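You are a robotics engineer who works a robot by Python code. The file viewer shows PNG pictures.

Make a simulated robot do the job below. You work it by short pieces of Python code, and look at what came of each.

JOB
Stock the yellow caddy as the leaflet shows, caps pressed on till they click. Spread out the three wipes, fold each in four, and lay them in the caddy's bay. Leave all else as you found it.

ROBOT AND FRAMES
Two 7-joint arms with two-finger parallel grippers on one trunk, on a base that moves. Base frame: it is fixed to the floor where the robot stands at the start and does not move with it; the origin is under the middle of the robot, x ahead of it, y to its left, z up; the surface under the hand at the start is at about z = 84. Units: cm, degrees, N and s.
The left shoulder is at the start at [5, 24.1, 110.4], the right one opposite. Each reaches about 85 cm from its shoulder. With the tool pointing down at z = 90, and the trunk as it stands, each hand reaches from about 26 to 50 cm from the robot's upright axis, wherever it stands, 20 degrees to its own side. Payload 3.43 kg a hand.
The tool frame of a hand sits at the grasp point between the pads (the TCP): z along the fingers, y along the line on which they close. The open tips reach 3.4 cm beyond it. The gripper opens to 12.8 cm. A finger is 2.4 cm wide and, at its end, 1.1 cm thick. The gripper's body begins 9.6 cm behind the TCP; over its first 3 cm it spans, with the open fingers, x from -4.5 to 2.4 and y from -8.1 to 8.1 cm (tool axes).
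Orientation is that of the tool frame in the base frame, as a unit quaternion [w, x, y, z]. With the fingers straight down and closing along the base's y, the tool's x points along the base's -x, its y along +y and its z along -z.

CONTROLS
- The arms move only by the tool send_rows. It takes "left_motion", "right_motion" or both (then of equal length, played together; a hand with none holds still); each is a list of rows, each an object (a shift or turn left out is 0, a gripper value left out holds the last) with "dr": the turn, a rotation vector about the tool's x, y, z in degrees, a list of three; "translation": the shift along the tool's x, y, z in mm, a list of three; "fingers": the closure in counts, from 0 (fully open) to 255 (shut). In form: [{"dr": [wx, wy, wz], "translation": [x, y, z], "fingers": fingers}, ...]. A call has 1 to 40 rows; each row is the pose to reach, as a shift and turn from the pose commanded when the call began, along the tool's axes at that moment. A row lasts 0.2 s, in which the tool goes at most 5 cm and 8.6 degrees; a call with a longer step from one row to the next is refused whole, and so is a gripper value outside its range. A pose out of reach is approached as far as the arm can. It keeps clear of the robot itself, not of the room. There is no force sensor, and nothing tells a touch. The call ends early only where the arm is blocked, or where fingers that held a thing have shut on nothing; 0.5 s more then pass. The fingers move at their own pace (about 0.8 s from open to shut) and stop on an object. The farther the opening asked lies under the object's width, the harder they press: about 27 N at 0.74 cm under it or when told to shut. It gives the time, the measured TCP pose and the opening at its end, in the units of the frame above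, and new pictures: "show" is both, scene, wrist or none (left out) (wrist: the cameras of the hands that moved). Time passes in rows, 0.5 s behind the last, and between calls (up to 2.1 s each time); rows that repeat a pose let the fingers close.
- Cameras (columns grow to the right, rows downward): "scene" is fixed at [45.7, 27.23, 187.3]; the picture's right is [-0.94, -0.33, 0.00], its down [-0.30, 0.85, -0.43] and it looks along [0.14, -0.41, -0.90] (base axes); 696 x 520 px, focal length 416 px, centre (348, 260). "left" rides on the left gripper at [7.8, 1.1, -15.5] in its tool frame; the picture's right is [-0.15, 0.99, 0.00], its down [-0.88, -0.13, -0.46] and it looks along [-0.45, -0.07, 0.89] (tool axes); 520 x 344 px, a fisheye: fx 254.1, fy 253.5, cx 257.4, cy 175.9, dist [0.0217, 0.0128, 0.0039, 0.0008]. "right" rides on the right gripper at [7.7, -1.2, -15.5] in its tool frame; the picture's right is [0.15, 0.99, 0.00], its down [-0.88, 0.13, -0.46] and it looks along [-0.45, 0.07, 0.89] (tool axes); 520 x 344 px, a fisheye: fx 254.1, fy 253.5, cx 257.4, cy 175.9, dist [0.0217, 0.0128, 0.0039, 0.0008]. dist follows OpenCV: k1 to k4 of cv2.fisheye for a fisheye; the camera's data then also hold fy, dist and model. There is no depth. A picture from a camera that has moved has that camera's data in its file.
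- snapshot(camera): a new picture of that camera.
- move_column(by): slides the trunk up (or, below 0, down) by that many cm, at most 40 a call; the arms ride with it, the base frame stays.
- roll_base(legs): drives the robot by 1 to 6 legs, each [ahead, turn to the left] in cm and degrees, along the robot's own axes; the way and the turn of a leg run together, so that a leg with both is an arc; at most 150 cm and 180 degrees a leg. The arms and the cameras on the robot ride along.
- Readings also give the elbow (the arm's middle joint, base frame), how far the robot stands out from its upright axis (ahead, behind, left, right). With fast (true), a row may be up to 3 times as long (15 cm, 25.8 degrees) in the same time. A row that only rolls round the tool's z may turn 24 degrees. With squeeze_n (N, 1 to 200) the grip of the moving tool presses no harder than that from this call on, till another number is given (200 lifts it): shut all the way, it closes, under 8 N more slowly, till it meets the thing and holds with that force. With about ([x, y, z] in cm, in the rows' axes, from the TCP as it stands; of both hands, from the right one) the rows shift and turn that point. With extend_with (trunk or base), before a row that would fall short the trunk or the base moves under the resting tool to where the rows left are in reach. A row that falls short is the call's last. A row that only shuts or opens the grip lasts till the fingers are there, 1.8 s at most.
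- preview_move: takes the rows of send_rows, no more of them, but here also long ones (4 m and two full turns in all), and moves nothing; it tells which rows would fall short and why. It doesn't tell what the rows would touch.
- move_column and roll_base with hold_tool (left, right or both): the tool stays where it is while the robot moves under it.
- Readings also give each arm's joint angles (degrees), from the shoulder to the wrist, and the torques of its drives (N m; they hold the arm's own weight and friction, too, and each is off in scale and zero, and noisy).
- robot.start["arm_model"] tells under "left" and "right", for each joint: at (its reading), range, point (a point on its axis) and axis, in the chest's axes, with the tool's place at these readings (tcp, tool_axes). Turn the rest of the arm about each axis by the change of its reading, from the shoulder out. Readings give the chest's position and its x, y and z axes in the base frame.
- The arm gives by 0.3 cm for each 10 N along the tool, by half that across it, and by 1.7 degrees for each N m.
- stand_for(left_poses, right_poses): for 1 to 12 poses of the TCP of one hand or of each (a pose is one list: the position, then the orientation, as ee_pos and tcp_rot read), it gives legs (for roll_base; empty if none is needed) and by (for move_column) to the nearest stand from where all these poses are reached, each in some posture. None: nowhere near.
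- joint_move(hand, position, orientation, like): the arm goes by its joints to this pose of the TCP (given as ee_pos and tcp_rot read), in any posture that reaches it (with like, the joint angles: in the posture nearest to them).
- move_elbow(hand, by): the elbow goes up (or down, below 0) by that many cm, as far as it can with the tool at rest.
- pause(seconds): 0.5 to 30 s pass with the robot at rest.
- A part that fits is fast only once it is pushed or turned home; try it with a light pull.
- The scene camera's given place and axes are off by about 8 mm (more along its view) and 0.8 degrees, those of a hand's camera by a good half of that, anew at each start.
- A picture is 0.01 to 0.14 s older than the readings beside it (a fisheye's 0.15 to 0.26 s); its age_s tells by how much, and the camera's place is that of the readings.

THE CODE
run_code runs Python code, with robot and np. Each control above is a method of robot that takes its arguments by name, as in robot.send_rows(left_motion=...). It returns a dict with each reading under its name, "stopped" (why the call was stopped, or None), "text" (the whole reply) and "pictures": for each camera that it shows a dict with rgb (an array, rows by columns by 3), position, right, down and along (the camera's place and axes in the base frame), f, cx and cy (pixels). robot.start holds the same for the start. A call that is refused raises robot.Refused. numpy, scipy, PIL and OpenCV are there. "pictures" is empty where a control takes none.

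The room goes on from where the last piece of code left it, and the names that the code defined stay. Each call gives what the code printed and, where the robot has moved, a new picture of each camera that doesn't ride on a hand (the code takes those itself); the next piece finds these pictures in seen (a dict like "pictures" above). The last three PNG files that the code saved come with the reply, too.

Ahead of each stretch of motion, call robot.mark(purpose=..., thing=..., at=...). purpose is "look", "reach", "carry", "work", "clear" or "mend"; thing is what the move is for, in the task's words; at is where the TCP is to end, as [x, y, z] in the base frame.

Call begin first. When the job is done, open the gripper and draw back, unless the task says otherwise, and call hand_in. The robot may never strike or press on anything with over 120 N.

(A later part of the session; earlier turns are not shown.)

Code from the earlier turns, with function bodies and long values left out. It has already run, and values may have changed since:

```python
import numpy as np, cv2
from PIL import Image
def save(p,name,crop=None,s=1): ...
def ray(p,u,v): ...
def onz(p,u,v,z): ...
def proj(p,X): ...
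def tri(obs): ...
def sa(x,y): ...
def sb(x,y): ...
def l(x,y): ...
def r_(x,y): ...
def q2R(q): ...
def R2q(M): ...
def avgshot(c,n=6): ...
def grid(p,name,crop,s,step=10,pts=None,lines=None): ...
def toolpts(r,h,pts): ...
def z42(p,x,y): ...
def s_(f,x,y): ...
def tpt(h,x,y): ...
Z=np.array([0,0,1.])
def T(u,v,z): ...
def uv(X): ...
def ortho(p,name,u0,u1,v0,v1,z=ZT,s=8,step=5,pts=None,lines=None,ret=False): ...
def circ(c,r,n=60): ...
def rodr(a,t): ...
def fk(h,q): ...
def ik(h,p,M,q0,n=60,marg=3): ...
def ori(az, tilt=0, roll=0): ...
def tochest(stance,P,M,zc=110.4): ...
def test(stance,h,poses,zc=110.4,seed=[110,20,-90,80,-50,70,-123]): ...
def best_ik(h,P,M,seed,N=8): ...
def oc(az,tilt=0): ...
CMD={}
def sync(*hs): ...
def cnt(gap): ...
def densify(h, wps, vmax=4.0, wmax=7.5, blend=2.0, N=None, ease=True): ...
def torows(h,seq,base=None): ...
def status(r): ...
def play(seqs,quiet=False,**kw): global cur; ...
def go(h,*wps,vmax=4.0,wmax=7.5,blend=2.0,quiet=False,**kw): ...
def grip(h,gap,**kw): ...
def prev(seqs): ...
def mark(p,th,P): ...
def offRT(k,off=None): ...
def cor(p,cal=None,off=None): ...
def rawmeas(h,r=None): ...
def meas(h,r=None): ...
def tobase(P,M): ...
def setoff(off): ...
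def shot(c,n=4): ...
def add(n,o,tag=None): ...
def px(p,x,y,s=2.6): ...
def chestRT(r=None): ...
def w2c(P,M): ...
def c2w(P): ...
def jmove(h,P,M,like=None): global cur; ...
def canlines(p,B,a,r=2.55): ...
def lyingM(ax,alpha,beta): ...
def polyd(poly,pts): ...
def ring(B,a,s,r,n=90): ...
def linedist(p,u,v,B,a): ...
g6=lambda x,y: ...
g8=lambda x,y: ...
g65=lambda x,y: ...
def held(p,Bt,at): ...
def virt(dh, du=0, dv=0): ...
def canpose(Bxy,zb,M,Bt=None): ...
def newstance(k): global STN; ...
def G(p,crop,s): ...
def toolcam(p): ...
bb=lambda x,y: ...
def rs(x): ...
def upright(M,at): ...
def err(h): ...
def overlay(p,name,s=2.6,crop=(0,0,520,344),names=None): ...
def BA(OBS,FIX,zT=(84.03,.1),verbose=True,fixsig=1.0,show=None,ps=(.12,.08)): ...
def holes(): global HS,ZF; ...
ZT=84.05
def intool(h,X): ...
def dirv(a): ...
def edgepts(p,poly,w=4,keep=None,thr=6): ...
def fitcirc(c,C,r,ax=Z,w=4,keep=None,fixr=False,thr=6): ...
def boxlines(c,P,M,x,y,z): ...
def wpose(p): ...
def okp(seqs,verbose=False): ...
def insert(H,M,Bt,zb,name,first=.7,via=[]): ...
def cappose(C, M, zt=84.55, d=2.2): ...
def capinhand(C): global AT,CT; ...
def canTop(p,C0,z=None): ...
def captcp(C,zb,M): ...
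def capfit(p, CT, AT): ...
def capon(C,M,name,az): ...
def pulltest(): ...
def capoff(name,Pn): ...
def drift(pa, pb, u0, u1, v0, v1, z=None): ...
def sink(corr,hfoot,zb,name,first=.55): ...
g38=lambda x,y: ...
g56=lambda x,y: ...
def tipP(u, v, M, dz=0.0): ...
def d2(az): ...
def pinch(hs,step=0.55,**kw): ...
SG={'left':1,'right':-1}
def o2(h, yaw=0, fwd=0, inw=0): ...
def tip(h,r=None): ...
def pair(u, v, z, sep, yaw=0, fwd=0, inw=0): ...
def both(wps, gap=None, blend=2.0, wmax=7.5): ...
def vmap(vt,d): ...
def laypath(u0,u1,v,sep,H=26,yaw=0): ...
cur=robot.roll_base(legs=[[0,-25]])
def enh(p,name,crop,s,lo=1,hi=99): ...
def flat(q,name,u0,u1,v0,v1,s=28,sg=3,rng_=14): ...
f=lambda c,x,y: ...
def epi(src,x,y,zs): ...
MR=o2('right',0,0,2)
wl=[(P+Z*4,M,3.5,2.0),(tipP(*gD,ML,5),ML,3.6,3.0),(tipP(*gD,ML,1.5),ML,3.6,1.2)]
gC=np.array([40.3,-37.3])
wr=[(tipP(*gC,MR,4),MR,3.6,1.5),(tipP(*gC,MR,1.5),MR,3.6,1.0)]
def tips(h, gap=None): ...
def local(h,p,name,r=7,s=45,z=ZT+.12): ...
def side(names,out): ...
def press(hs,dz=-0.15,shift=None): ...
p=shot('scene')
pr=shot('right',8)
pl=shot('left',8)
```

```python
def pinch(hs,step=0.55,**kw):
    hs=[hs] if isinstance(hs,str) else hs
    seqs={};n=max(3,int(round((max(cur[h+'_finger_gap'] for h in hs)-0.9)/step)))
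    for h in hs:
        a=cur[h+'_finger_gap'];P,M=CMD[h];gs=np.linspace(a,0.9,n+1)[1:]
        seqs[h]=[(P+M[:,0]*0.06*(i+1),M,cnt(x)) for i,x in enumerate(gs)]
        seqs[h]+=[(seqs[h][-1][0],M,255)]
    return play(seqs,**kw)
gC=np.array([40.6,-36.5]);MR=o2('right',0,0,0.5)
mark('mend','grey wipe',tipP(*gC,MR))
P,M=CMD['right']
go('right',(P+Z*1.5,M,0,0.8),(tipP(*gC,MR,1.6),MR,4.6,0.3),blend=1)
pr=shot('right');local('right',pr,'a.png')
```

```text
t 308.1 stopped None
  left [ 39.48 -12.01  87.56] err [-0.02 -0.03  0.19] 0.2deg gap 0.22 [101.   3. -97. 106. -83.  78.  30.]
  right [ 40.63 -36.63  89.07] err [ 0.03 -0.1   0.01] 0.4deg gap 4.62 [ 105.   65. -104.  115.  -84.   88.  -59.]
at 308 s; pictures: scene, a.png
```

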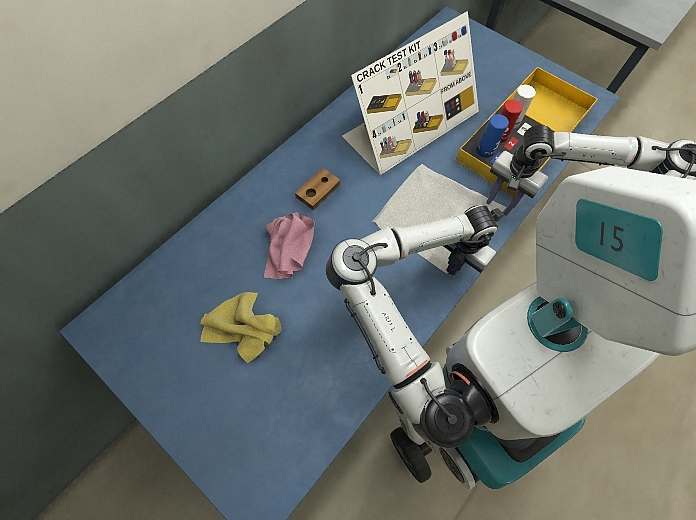

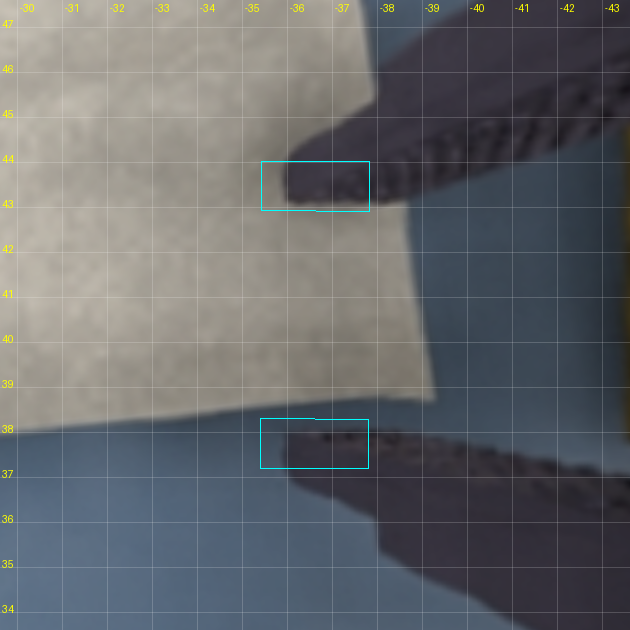

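```python
press('right',-0.25,shift={'right':(-0.3,-0.4)})
pinch('right')
pr=shot('right');save(pr,'r.png',None,2.6)
```

```text
t 309.4 stopped None
  left [ 39.47 -12.    87.56] err [-0.03 -0.03  0.19] 0.2deg gap 0.22 [100.   3. -97. 106. -83.  78.  30.]
  right [ 40.37 -36.97  87.53] err [ 0.07 -0.04  0.32] 0.3deg gap 4.62 [ 104.   66. -104.  116.  -86.   85.  -59.]
t 317.4 stopped None
  left [ 39.47 -12.    87.56] err [-0.03 -0.03  0.19] 0.2deg gap 0.22 [101.   3. -97. 106. -83.  78.  30.]
  right [ 40.4  -36.66  87.54] err [ 0.1  -0.15  0.33] 0.3deg gap 0.22 [ 103.   66. -104.  116.  -86.   86.  -58.]
at 317 s; pictures: scene, r.png
```

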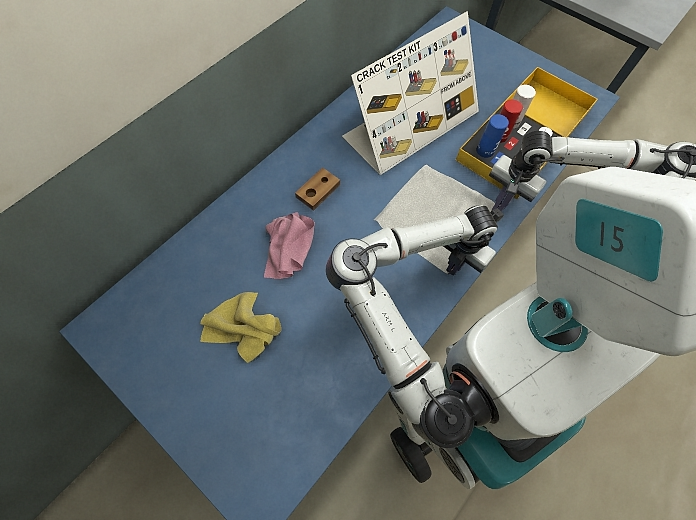

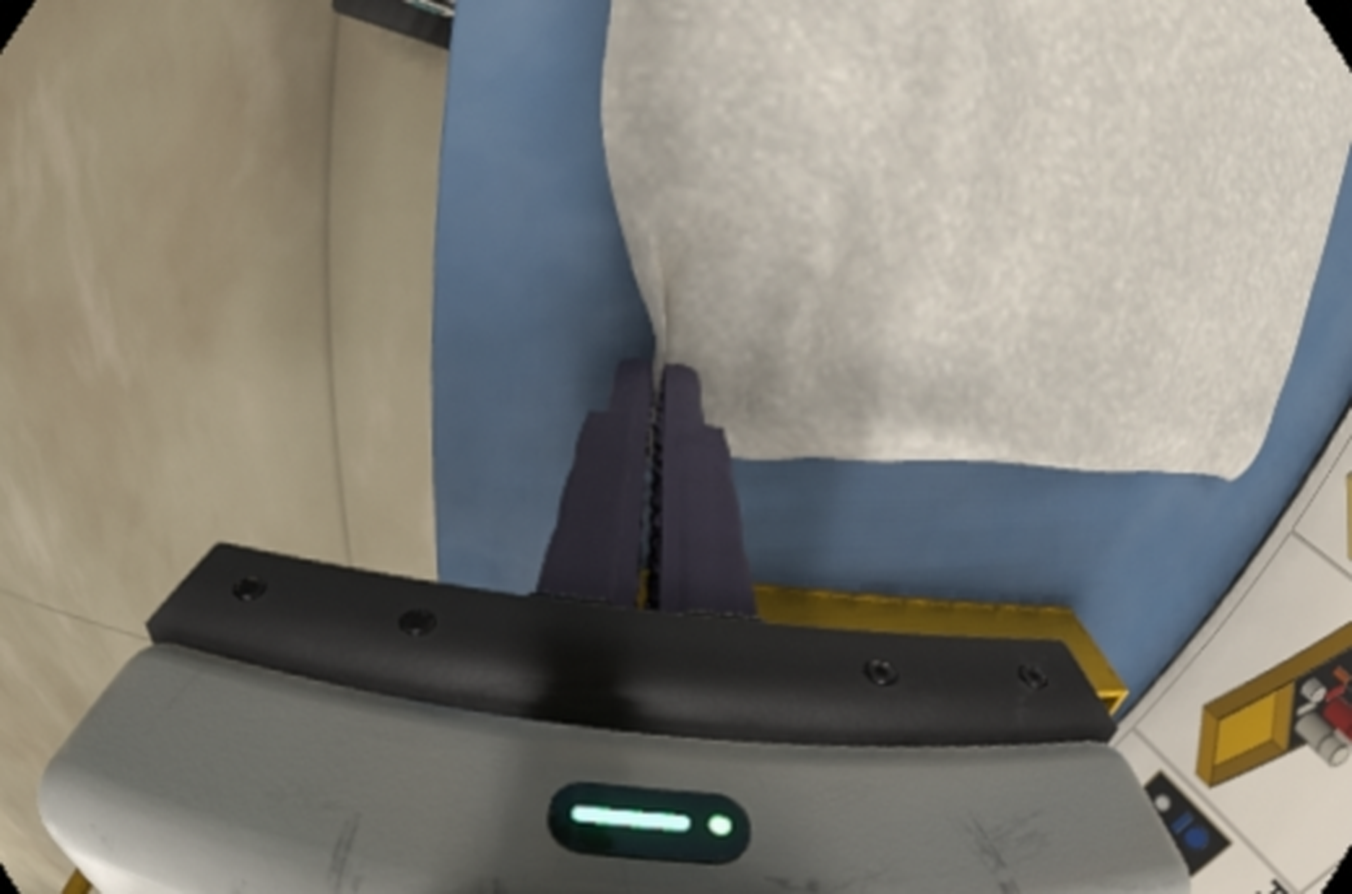

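```python
def tri3(u0,u1,v0,v1,z=ZT+.1,s=22):
    global pl,pr,p
    pl=shot('left');pr=shot('right');p=shot('scene');vm=(v0+v1)/2
    ortho(cor(pl),'a.png',u0,u1,vm-3,v1,z=z,s=s);ortho(cor(pr),'b.png',u0,u1,v0,vm+3,z=z,s=s);ortho(cor(p),'c.png',u0,u1,v0,v1,z=z,s=s)
    side(['a.png','b.png','c.png'],'abc.png')
    import os
    for n in('a.png','b.png','c.png'): os.remove(n)
tri3(34,72,-43,-5);print(tip('left'),tip('right'))
```

```text
[ 39.48 -12.17  84.16] [ 40.41 -36.65  84.14]
at 317 s; pictures: abc.png
```

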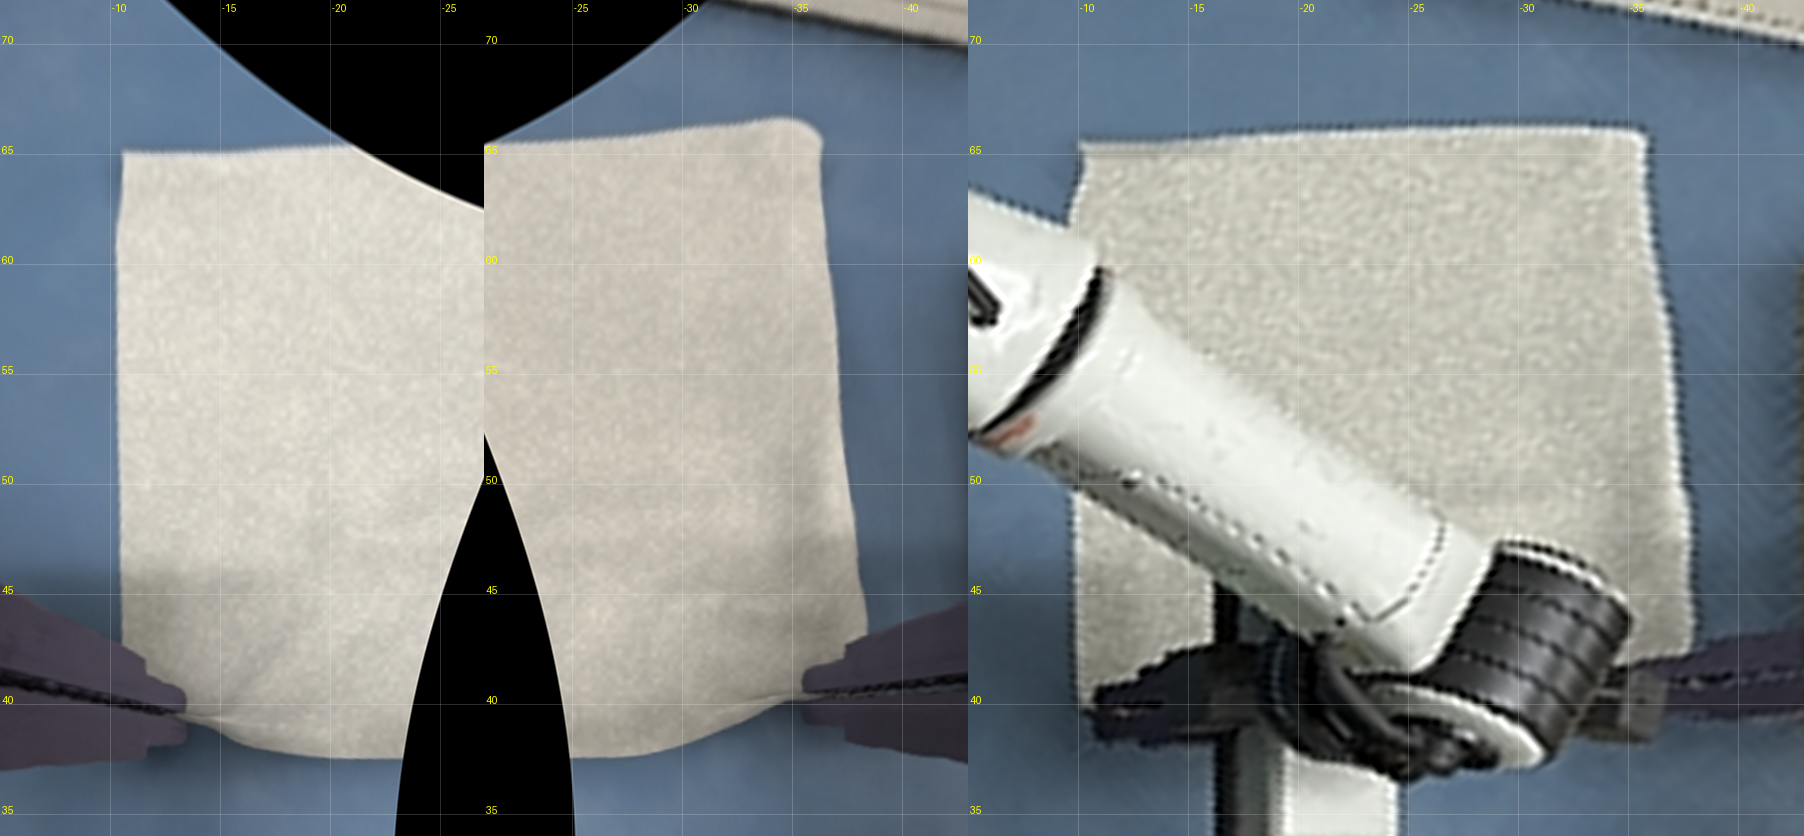

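```python
w=[(pair(43,-24.2,4,24.5,2,0,3),1.5),(pair(60,-21,22,24.6,0,10,6),3.0),(pair(66,-19,31,24.6,0,20,6),2.5)]
w3=[(pair(66,-19,26.5,24.6,0,18,6),2.0),(pair(62,-19,21,24.6,0,14,6),2.0),(pair(43,-19,3,24.6,0,0,4),2.5),(pair(38.5,-19,0.8,24.6,0,0,3),1.5)]
assert okp(both(w+w3))
mark('mend','grey wipe',w[-1][0]['right'][0])
play(both(w))
shot('scene',2)
pl=shot('left',1);pr=shot('right',1);p=shot('scene',1)
save(p,'s.png',(330,90,530,290),5);save(pl,'l.png',None,2);save(pr,'r.png',None,2)
```

```text
t 321.6 stopped None
  left [ 64.78  -6.37 118.24] err [-0.06 -0.02  0.01] 0.2deg gap 0.22 [124.  12. -87.  64. -81. 101. -20.]
  right [ 64.91 -31.72 118.25] err [ 0.07 -0.06  0.02] 0.3deg gap 0.22 [121.  19. -89.  41. -74.  98. -82.]
at 322 s; pictures: scene, s.png, l.png, r.png
```

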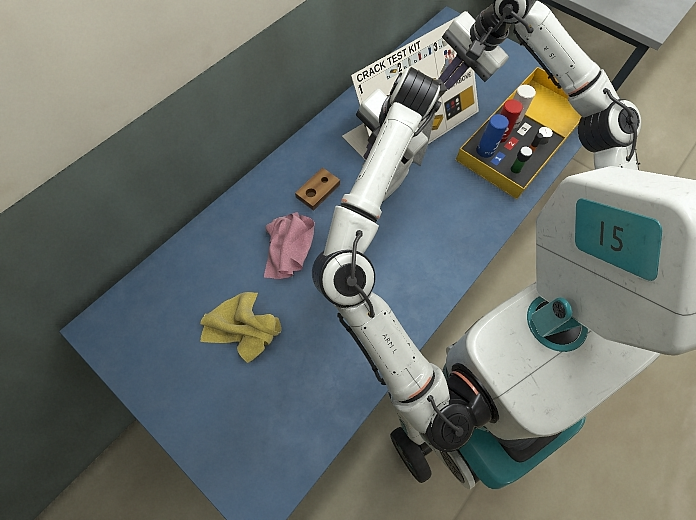

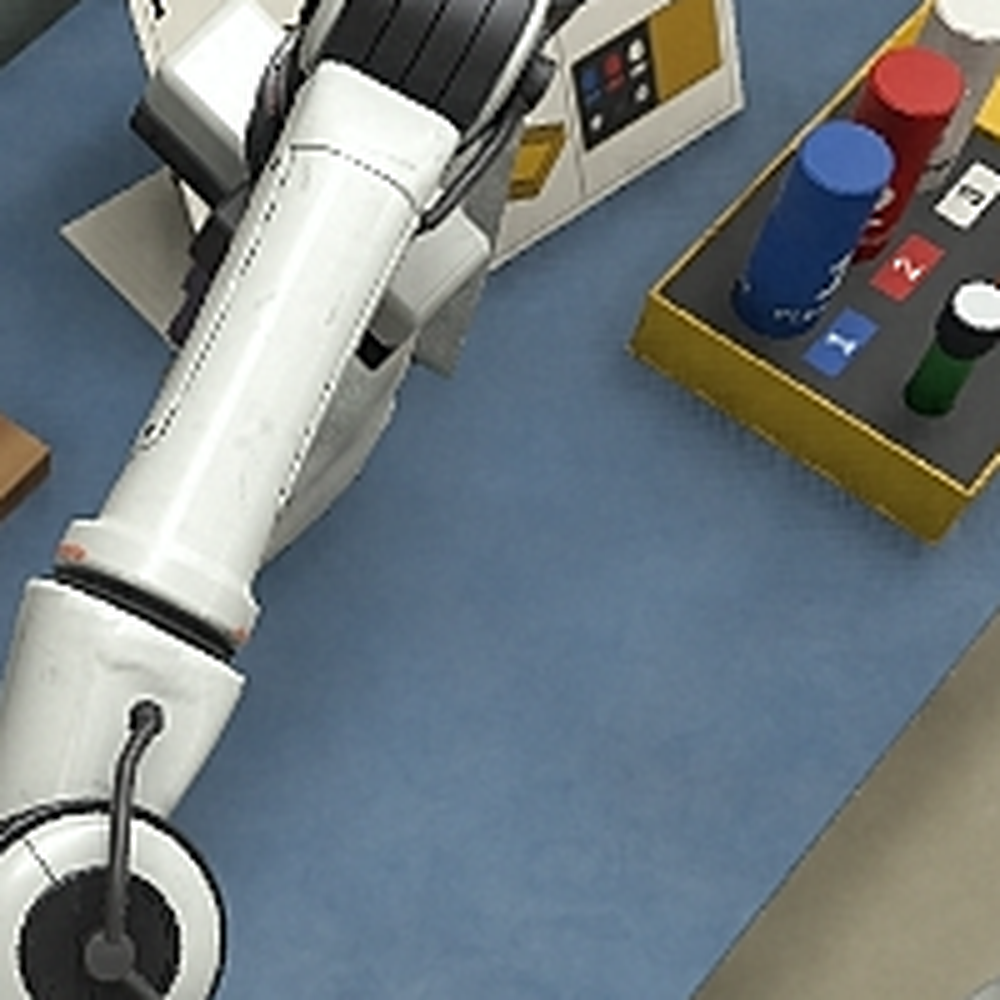

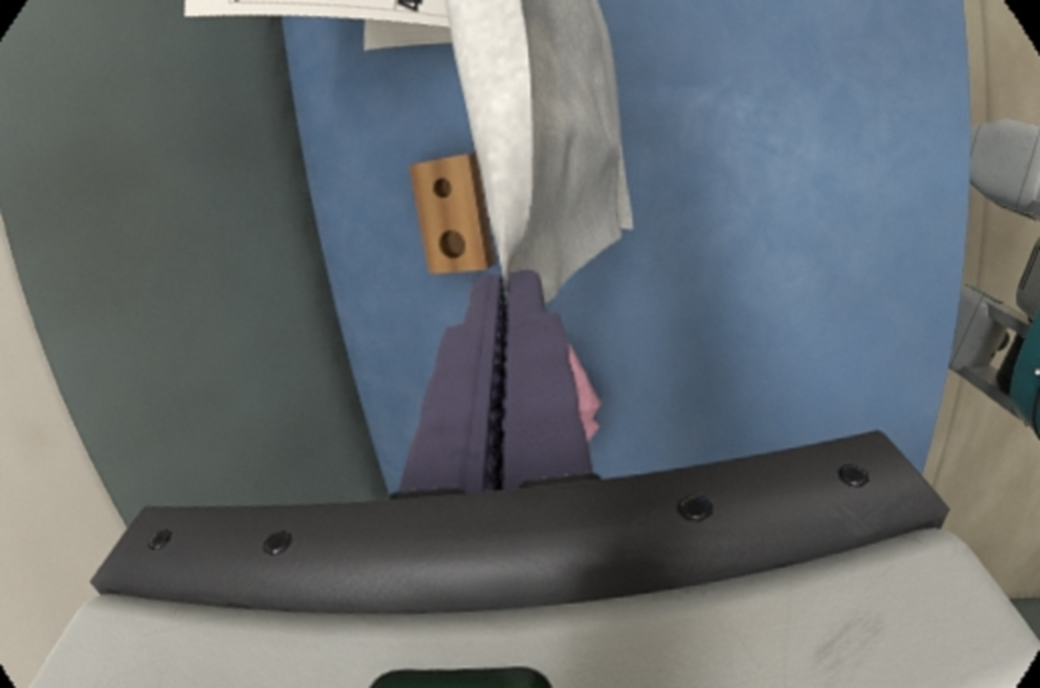

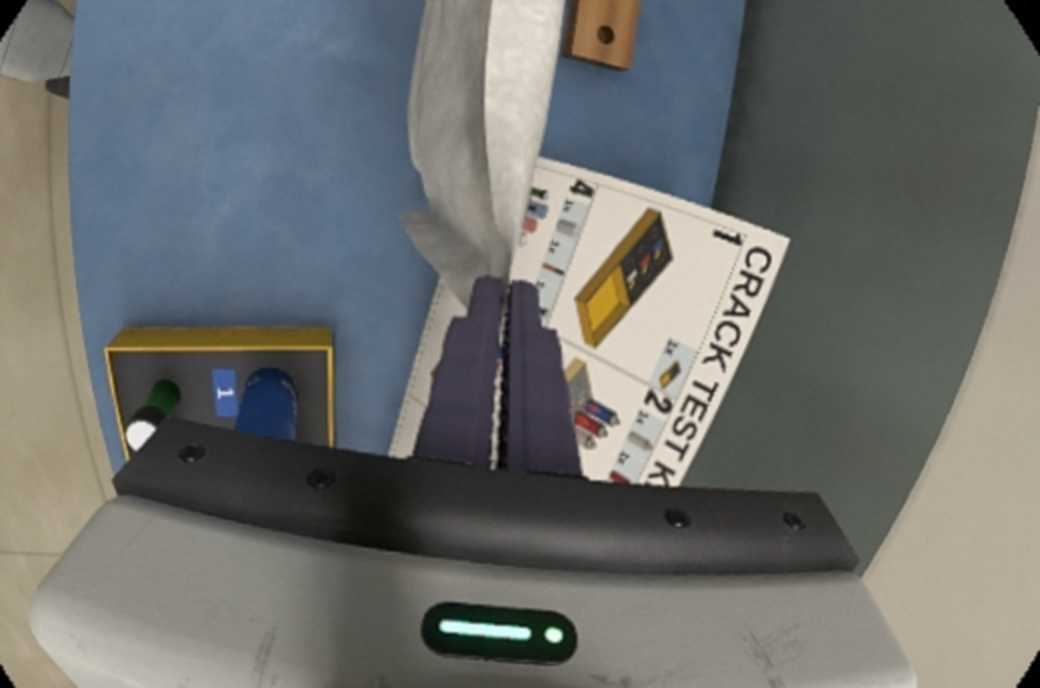

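```python
mark('work','grey wipe',w3[-1][0]['right'][0])
play(both(w3))
tri3(33,71,-38,0);save(pl,'l.png',None,2);save(pr,'r.png',None,2)
```

```text
t 326.8 stopped None
  left [38.48 -6.56 88.16] err [-0.02 -0.03 -0.09] 0.2deg gap 0.22 [102.  11. -97. 119. -83.  78.  34.]
  right [ 38.52 -31.64  88.24] err [ 0.02 -0.17 -0.01] 0.2deg gap 0.22 [ 107.   64. -106.  123.  -82.   84.  -51.]
at 327 s; pictures: scene, abc.png, l.png, r.png
```

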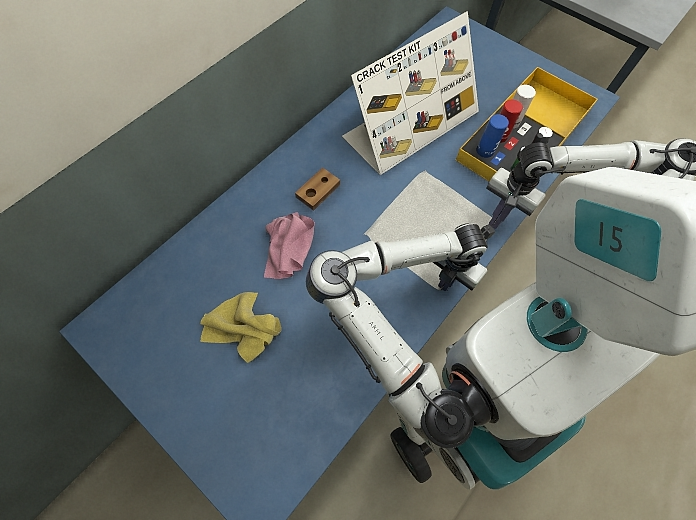

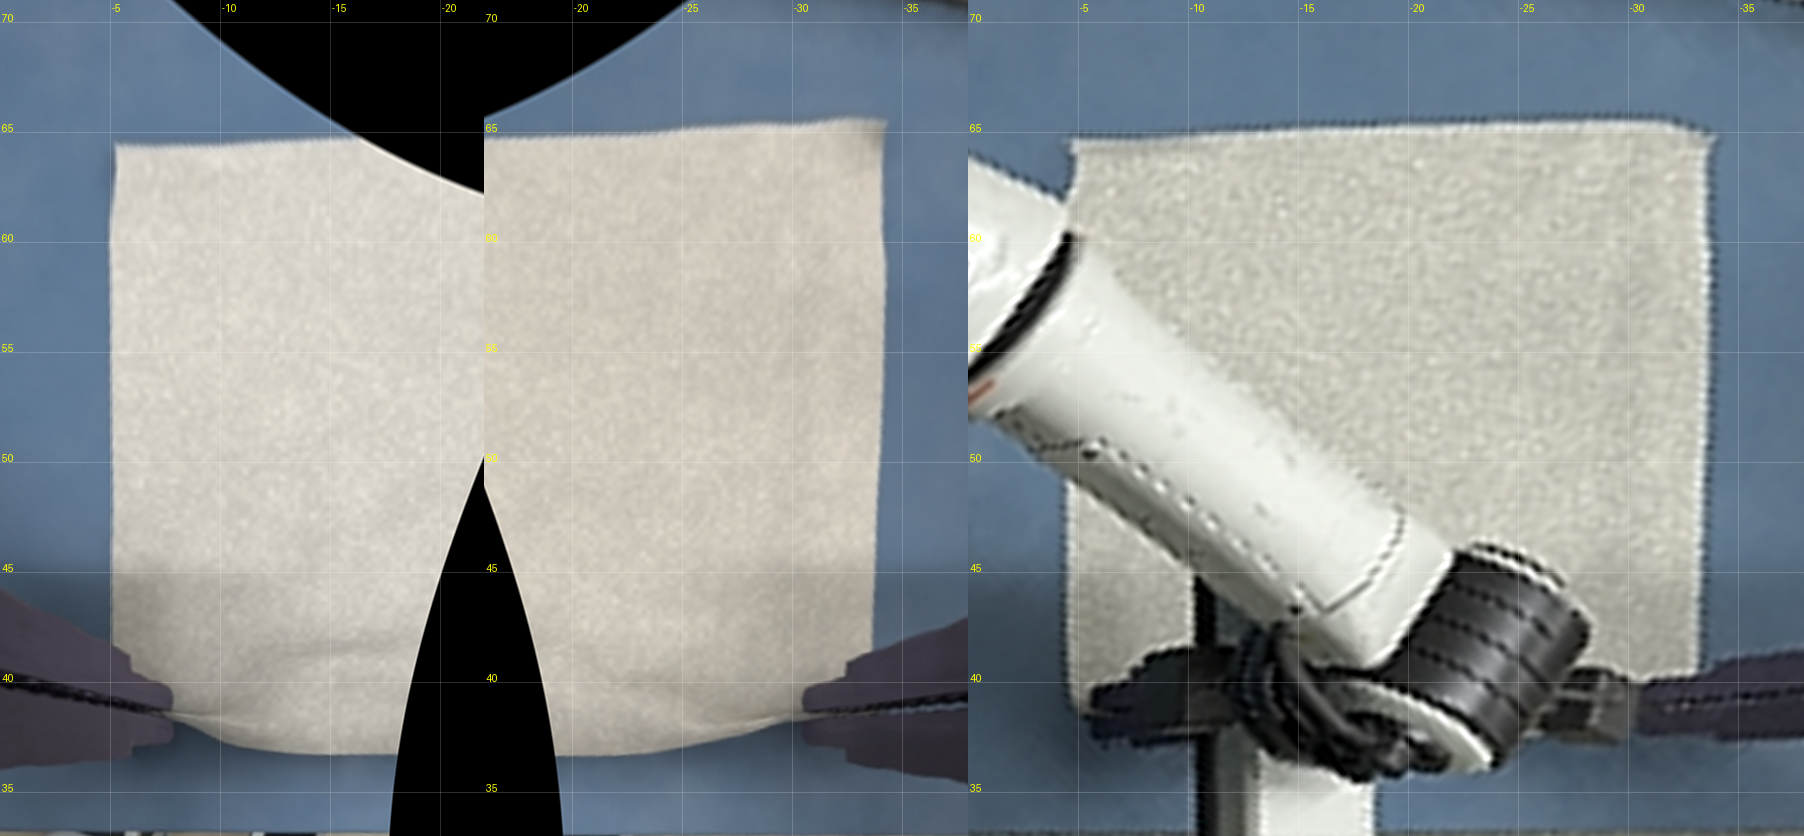

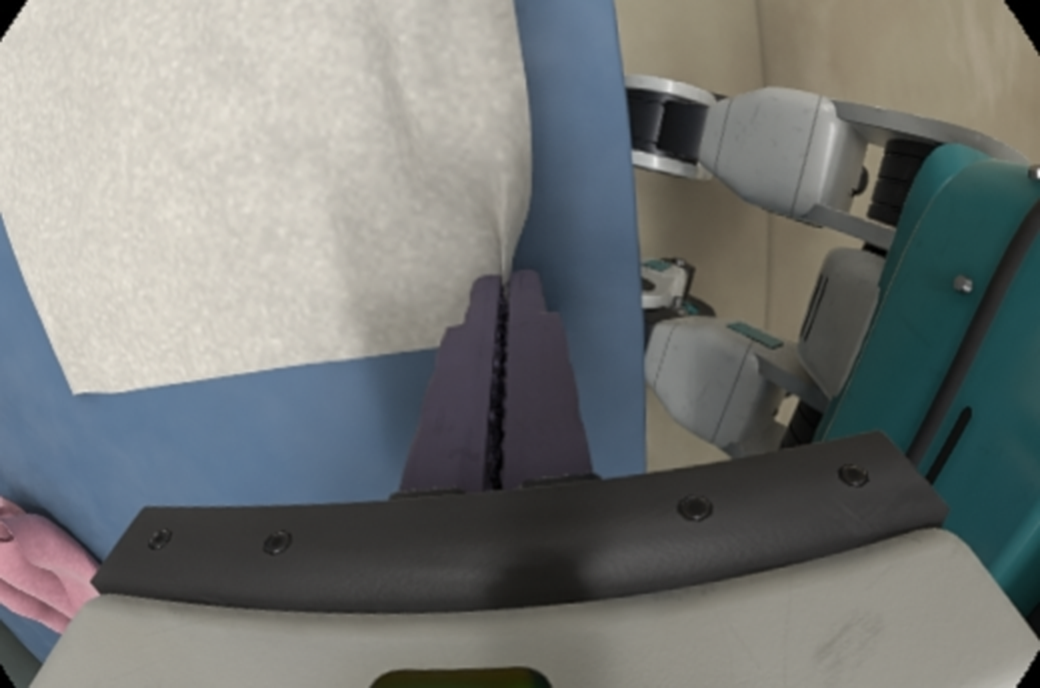

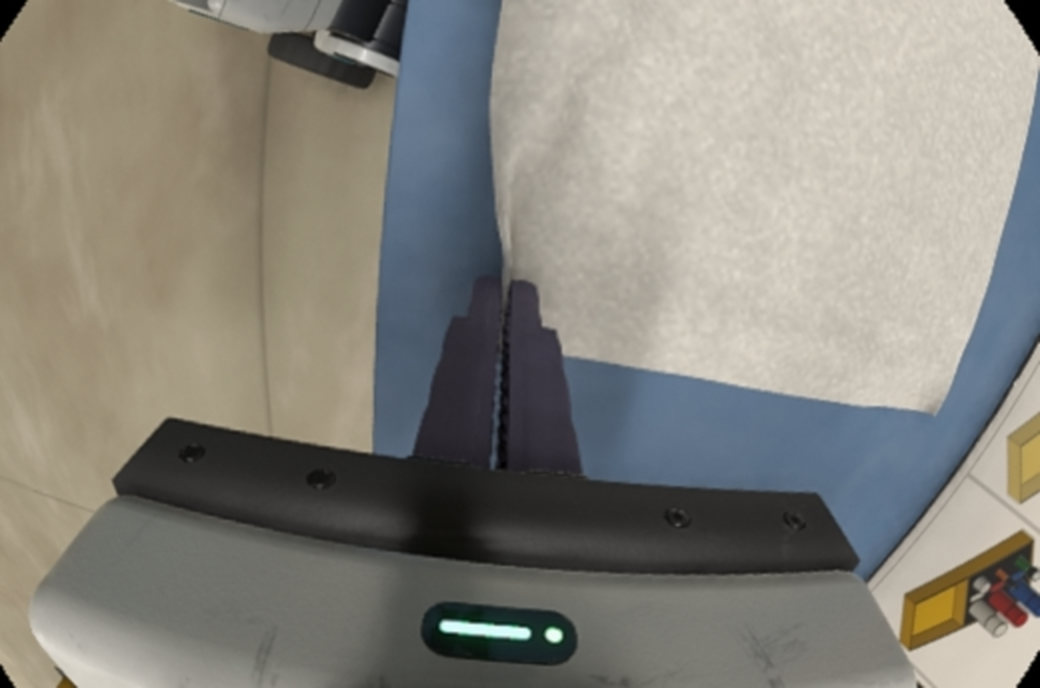

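```python
gL=np.array([64.4-1.5,-5.2-1.8]);gR=np.array([65.3-1.5,-34.1+1.8]);ML=o2('left',2,0,2);MR=o2('right',2,0,2)
def hov(gL,gR,ML,MR,z): return {'left':(tipP(*gL,ML,z),ML),'right':(tipP(*gR,MR,z),MR)}
up={h:(CMD[h][0]+Z*4,CMD[h][1]) for h in SG}
w=[(up,2.0,4.2),(hov(gL-[2,0],gR-[2,0],ML,MR,4.5),3.5,4.2),(hov(gL,gR,ML,MR,1.5),1.2,4.2)]
mark('clear','grey wipe',up['right'][0])
grip(['left','right'],4.2,quiet=True)
s=both(w);assert okp(s)
mark('reach','grey wipe',w[-1][0]['right'][0])
play(s)
tri3(33,71,-38,0);local('left',pl,'a.png');local('right',pr,'b.png');side(['a.png','b.png'],'ab.png')
```

```text
t 331.2 stopped None
  left [62.88 -6.89 88.96] err [-0.02 -0.01 -0.03] 0.1deg gap 4.23 [ 97.  16. -96.  75. -82.  86. -11.]
  right [ 63.85 -32.52  88.96] err [ 0.05 -0.1  -0.03] 0.2deg gap 4.23 [  97.   20. -101.   51.  -78.   87.  -80.]
at 331 s; pictures: scene, a.png, b.png, ab.png
```

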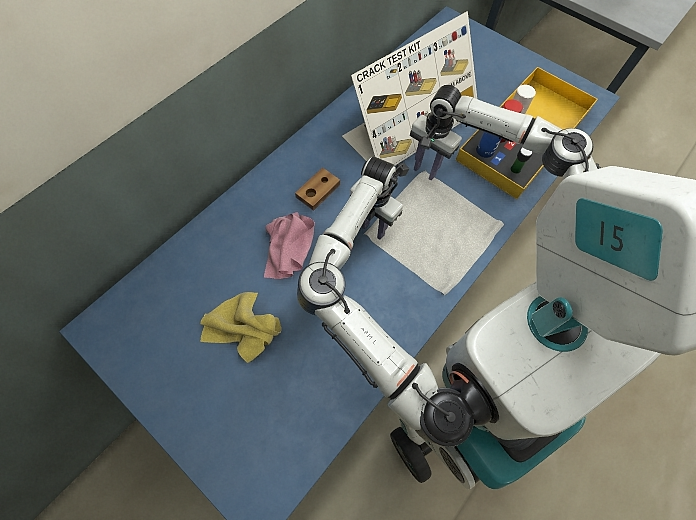

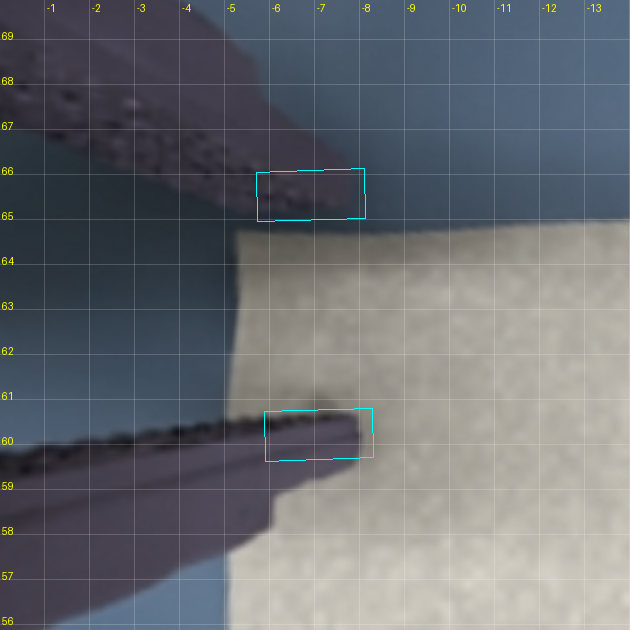

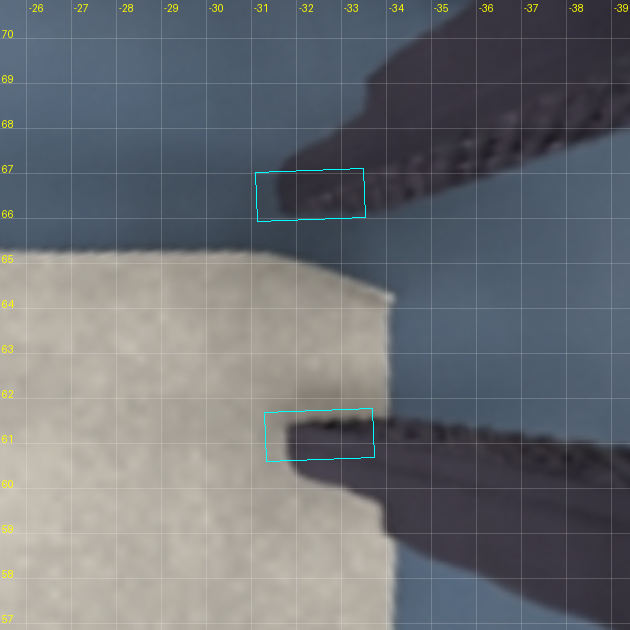

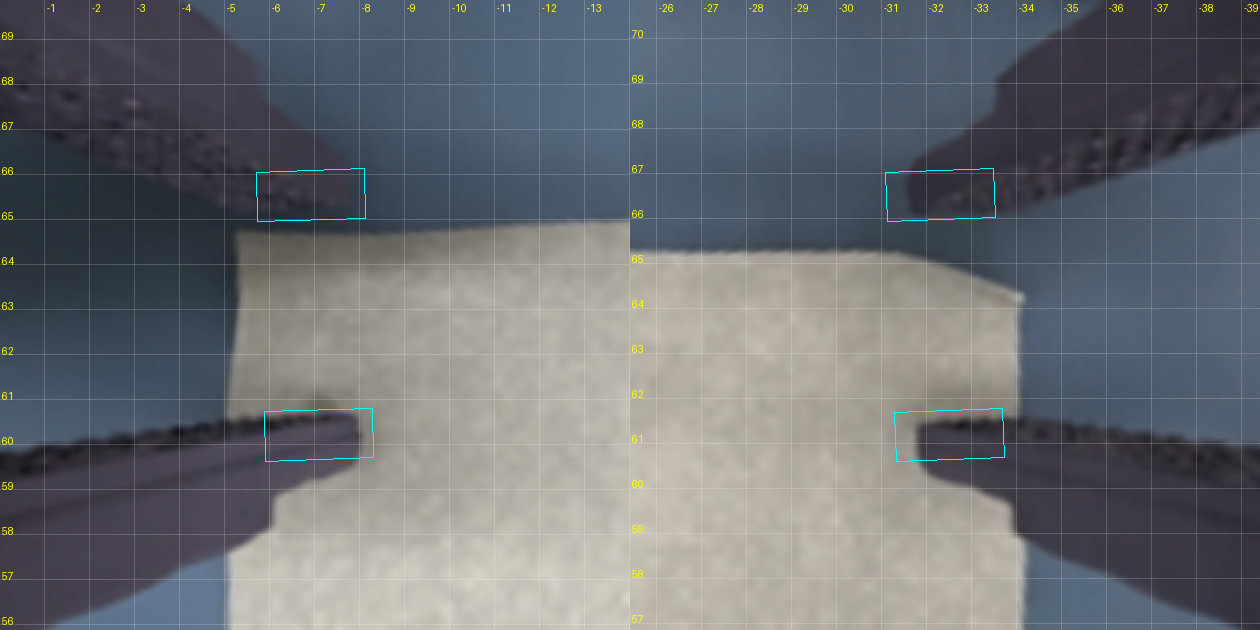

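```python
import os
def rm(*ns):
    for n in ns:
        if os.path.exists(n): os.remove(n)
tri3(33,71,-38,0)
```

```text
at 331 s; pictures: abc.png
```

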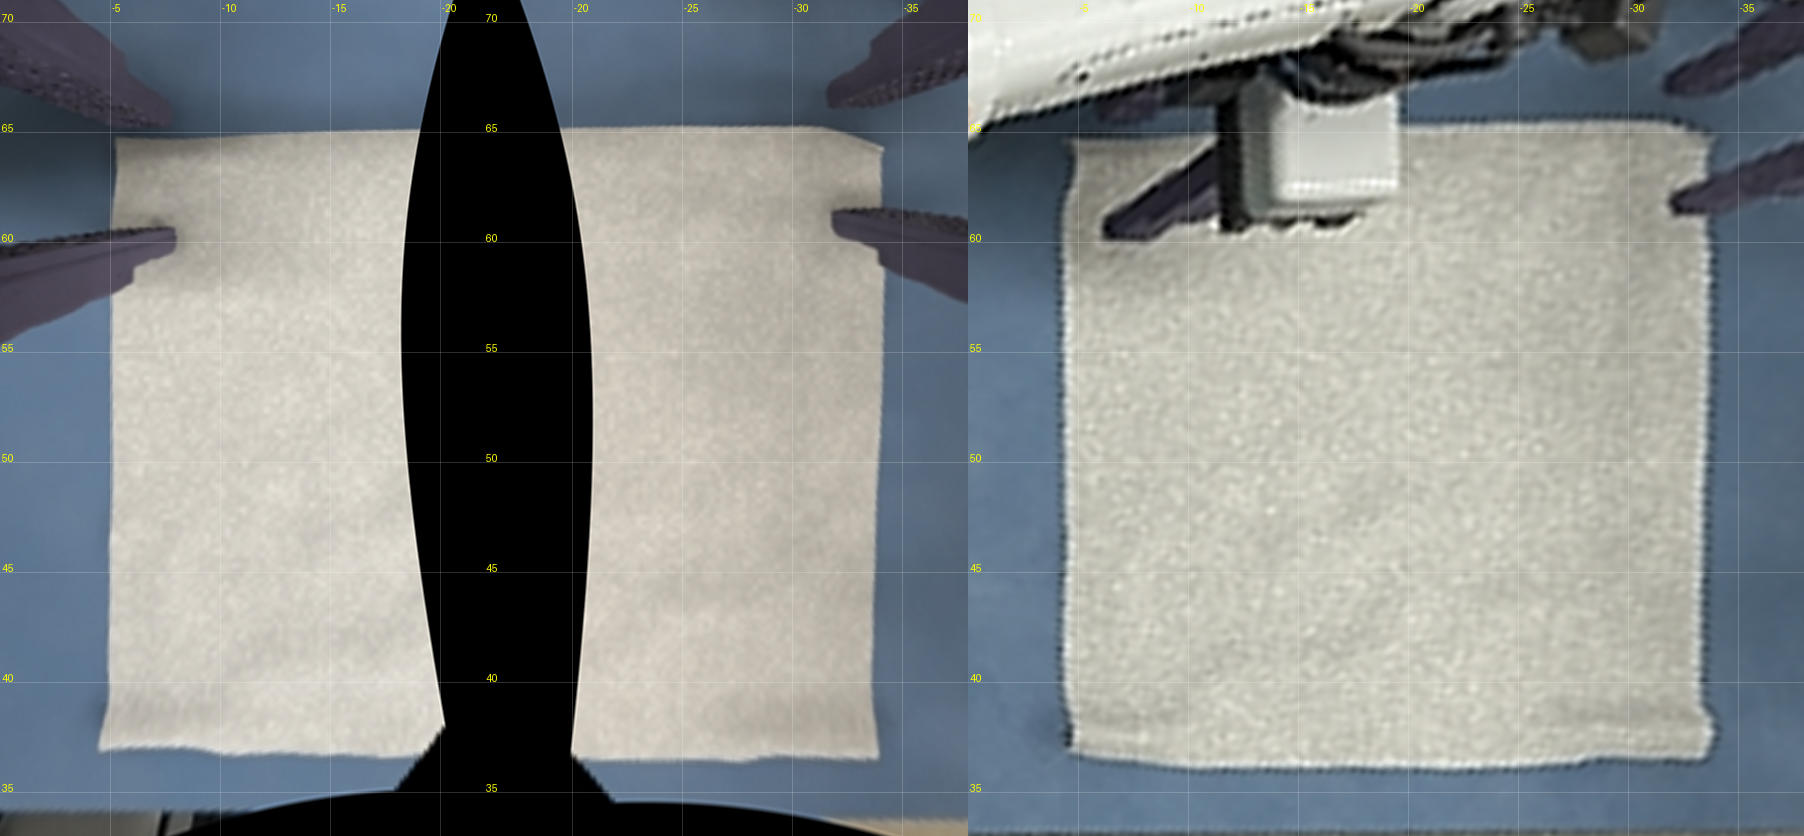

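```python
def pinch(hs,step=0.55,**kw):
    # the tips keep creeping along the edge by 1 mm a row, so that the closing runs as one slow stroke
    hs=[hs] if isinstance(hs,str) else hs
    seqs={};n=max(3,int(round((max(cur[h+'_finger_gap'] for h in hs)-0.9)/step)))
    for h in hs:
        a=cur[h+'_finger_gap'];P,M=CMD[h];gs=np.linspace(a,0.9,n+1)[1:]
        seqs[h]=[(P+M[:,0]*0.04*(i+1),M,cnt(x)) for i,x in enumerate(gs)]
        seqs[h]+=[(seqs[h][-1][0],M,255)]
    return play(seqs,**kw)
press(['left','right'],-0.23,shift={'left':(0.3,0.1),'right':(-0.1,0)})
assert all(0.1<err(h)[2]<0.5 for h in SG)
pinch(['left','right'],step=1.1)
tri3(33,71,-38,0);print(tip('left'),tip('right'))
```

```text
t 332.3 stopped None
  left [63.14 -6.82 87.54] err [-0.05 -0.04  0.28] 0.2deg gap 4.23 [ 95.  16. -97.  75. -83.  84. -12.]
  right [ 63.77 -32.52  87.57] err [ 0.06 -0.1   0.31] 0.2deg gap 4.2 [  96.   20. -101.   51.  -78.   86.  -80.]
t 334.8 stopped None
  left [63.18 -6.99 87.54] err [-0.02 -0.09  0.28] 0.1deg gap 0.22 [ 95.  15. -97.  74. -83.  84. -12.]
  right [ 63.74 -32.37  87.91] err [ 0.04 -0.07  0.65] 0.4deg gap 0.2 [  96.   21. -101.   52.  -78.   86.  -79.]
[63.18 -7.12 84.14] [ 63.76 -32.26  84.51]
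at 335 s; pictures: scene, abc.png
```

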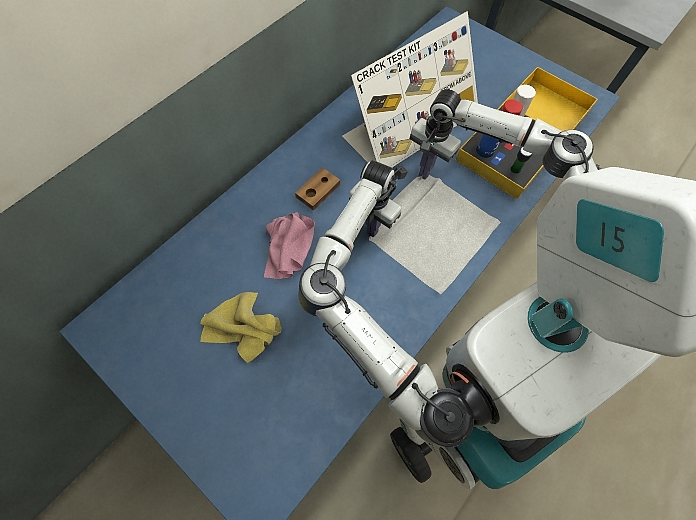

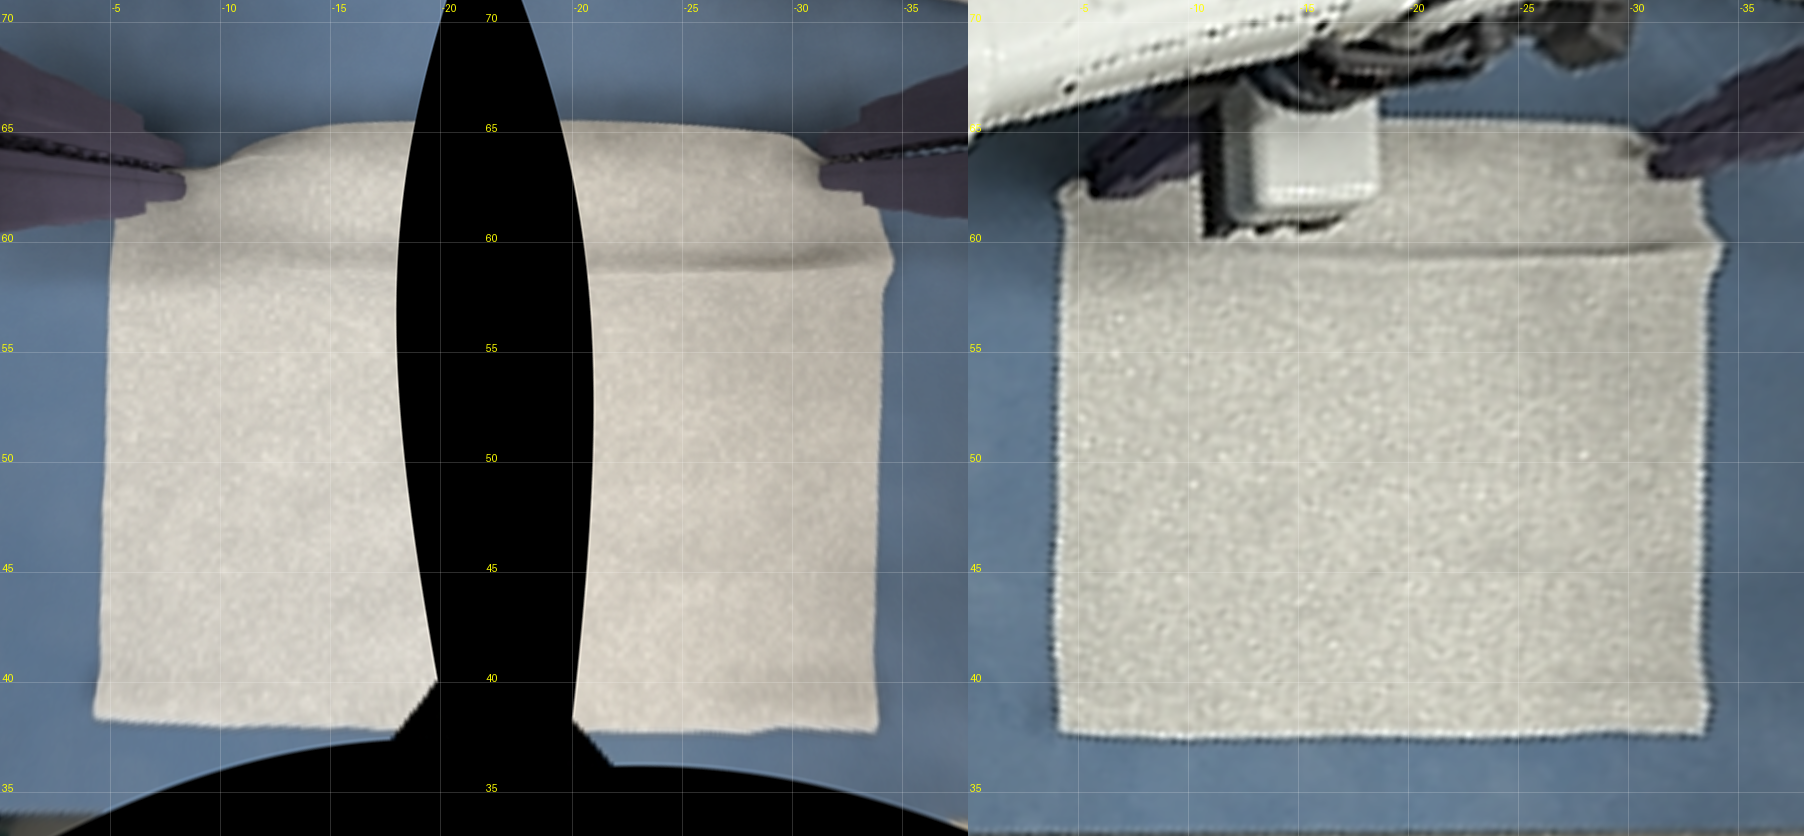

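```python
def at(L,R,z,yaw=0,fwd=0,inw=2):
    out={}
    for h,c in(('left',L),('right',R)):
        M=o2(h,yaw,fwd,inw);out[h]=(T(c[0],c[1],ZT+z)-3.4*M[:,2],M)
    return out
w=[(at((61.5,-7.1),(62,-32.2),2.3,1),1.2),(at((52,-6.8),(52,-32.1),11.3,0),2.2),(at((43.5,-6.5),(42.8,-32.0),4.0,0),2.0),(at((41.3,-6.5),(40.6,-32.0),1.6,0),1.0)]
s=both(w);assert okp(s)
mark('work','grey wipe',w[-1][0]['right'][0])
play(s)
tri3(33,60,-38,0,s=26);save(pl,'l.png',None,2);save(pr,'r.png',None,2)
```

```text
t 339.1 stopped None
  left [41.3  -6.43 88.98] err [-0.   -0.05 -0.07] 0.3deg gap 0.22 [102.  13. -96. 115. -82.  80.  28.]
  right [ 40.63 -32.25  89.04] err [ 0.03 -0.14 -0.01] 0.1deg gap 0.17 [ 106.   61. -104.  119.  -82.   85.  -52.]
at 339 s; pictures: scene, l.png, r.png
```

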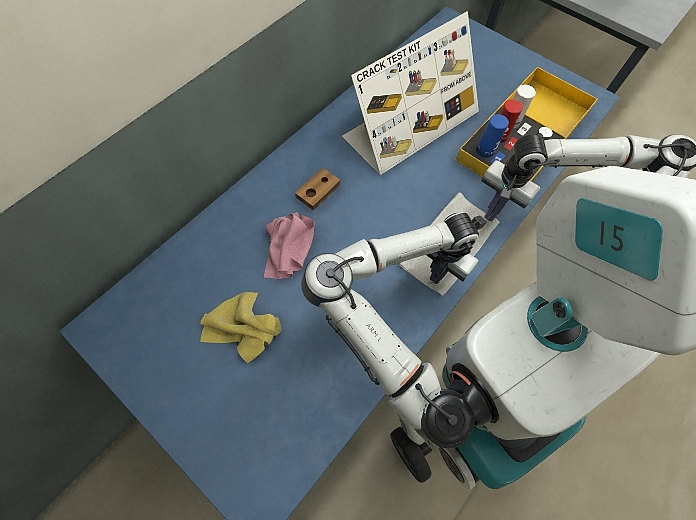

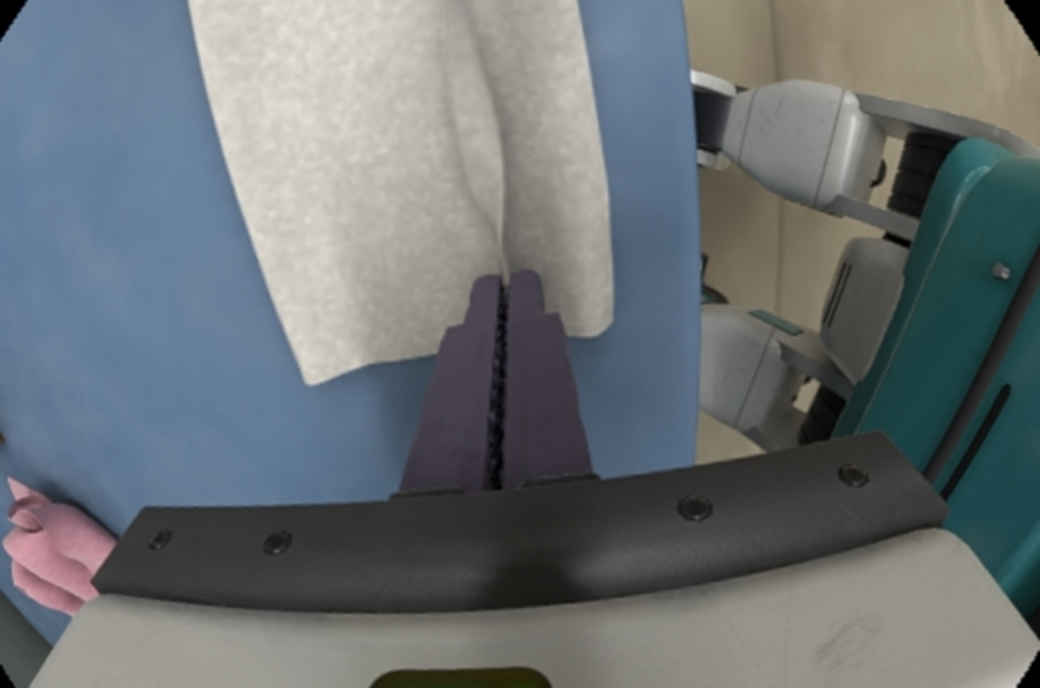

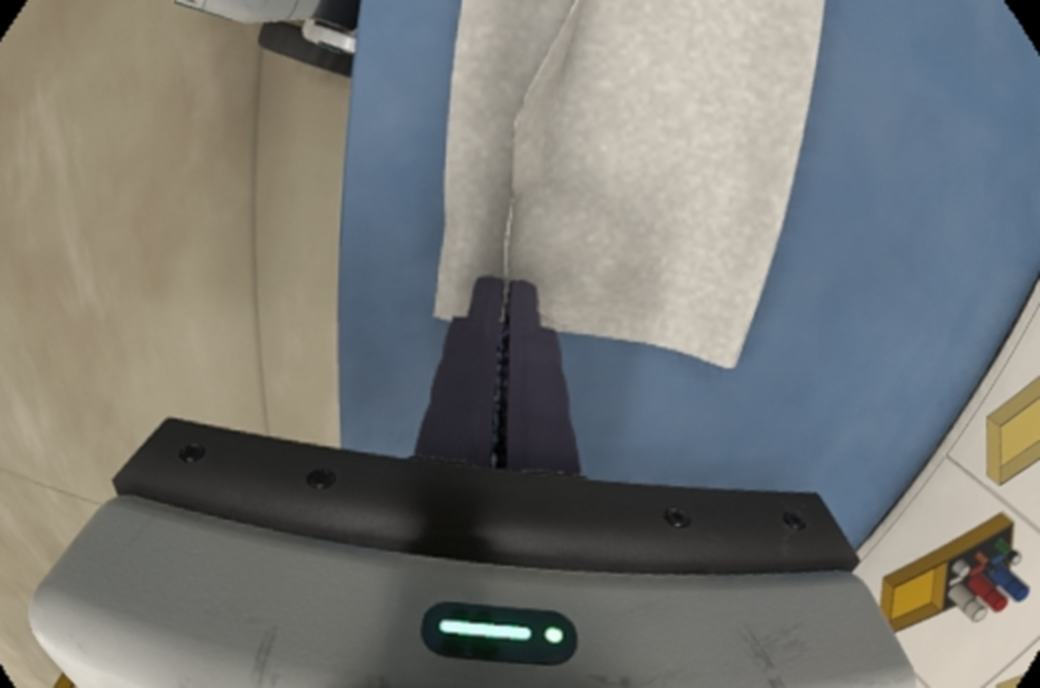

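```python
pl=shot('left',8);pr=shot('right',8)
A_=ortho(cor(pl),'a.png',34,56,-22,-2,z=ZT+.3,s=32,step=1);ortho(cor(pr),'b.png',34,56,-37,-17,z=ZT+.3,s=32,step=1);side(['a.png','b.png'],'ab.png')
enh(pl,'l.png',(140,0,320,200),5);enh(pr,'r.png',(200,0,380,200),5)
```

```text
at 339 s; pictures: ab.png, l.png, r.png
```

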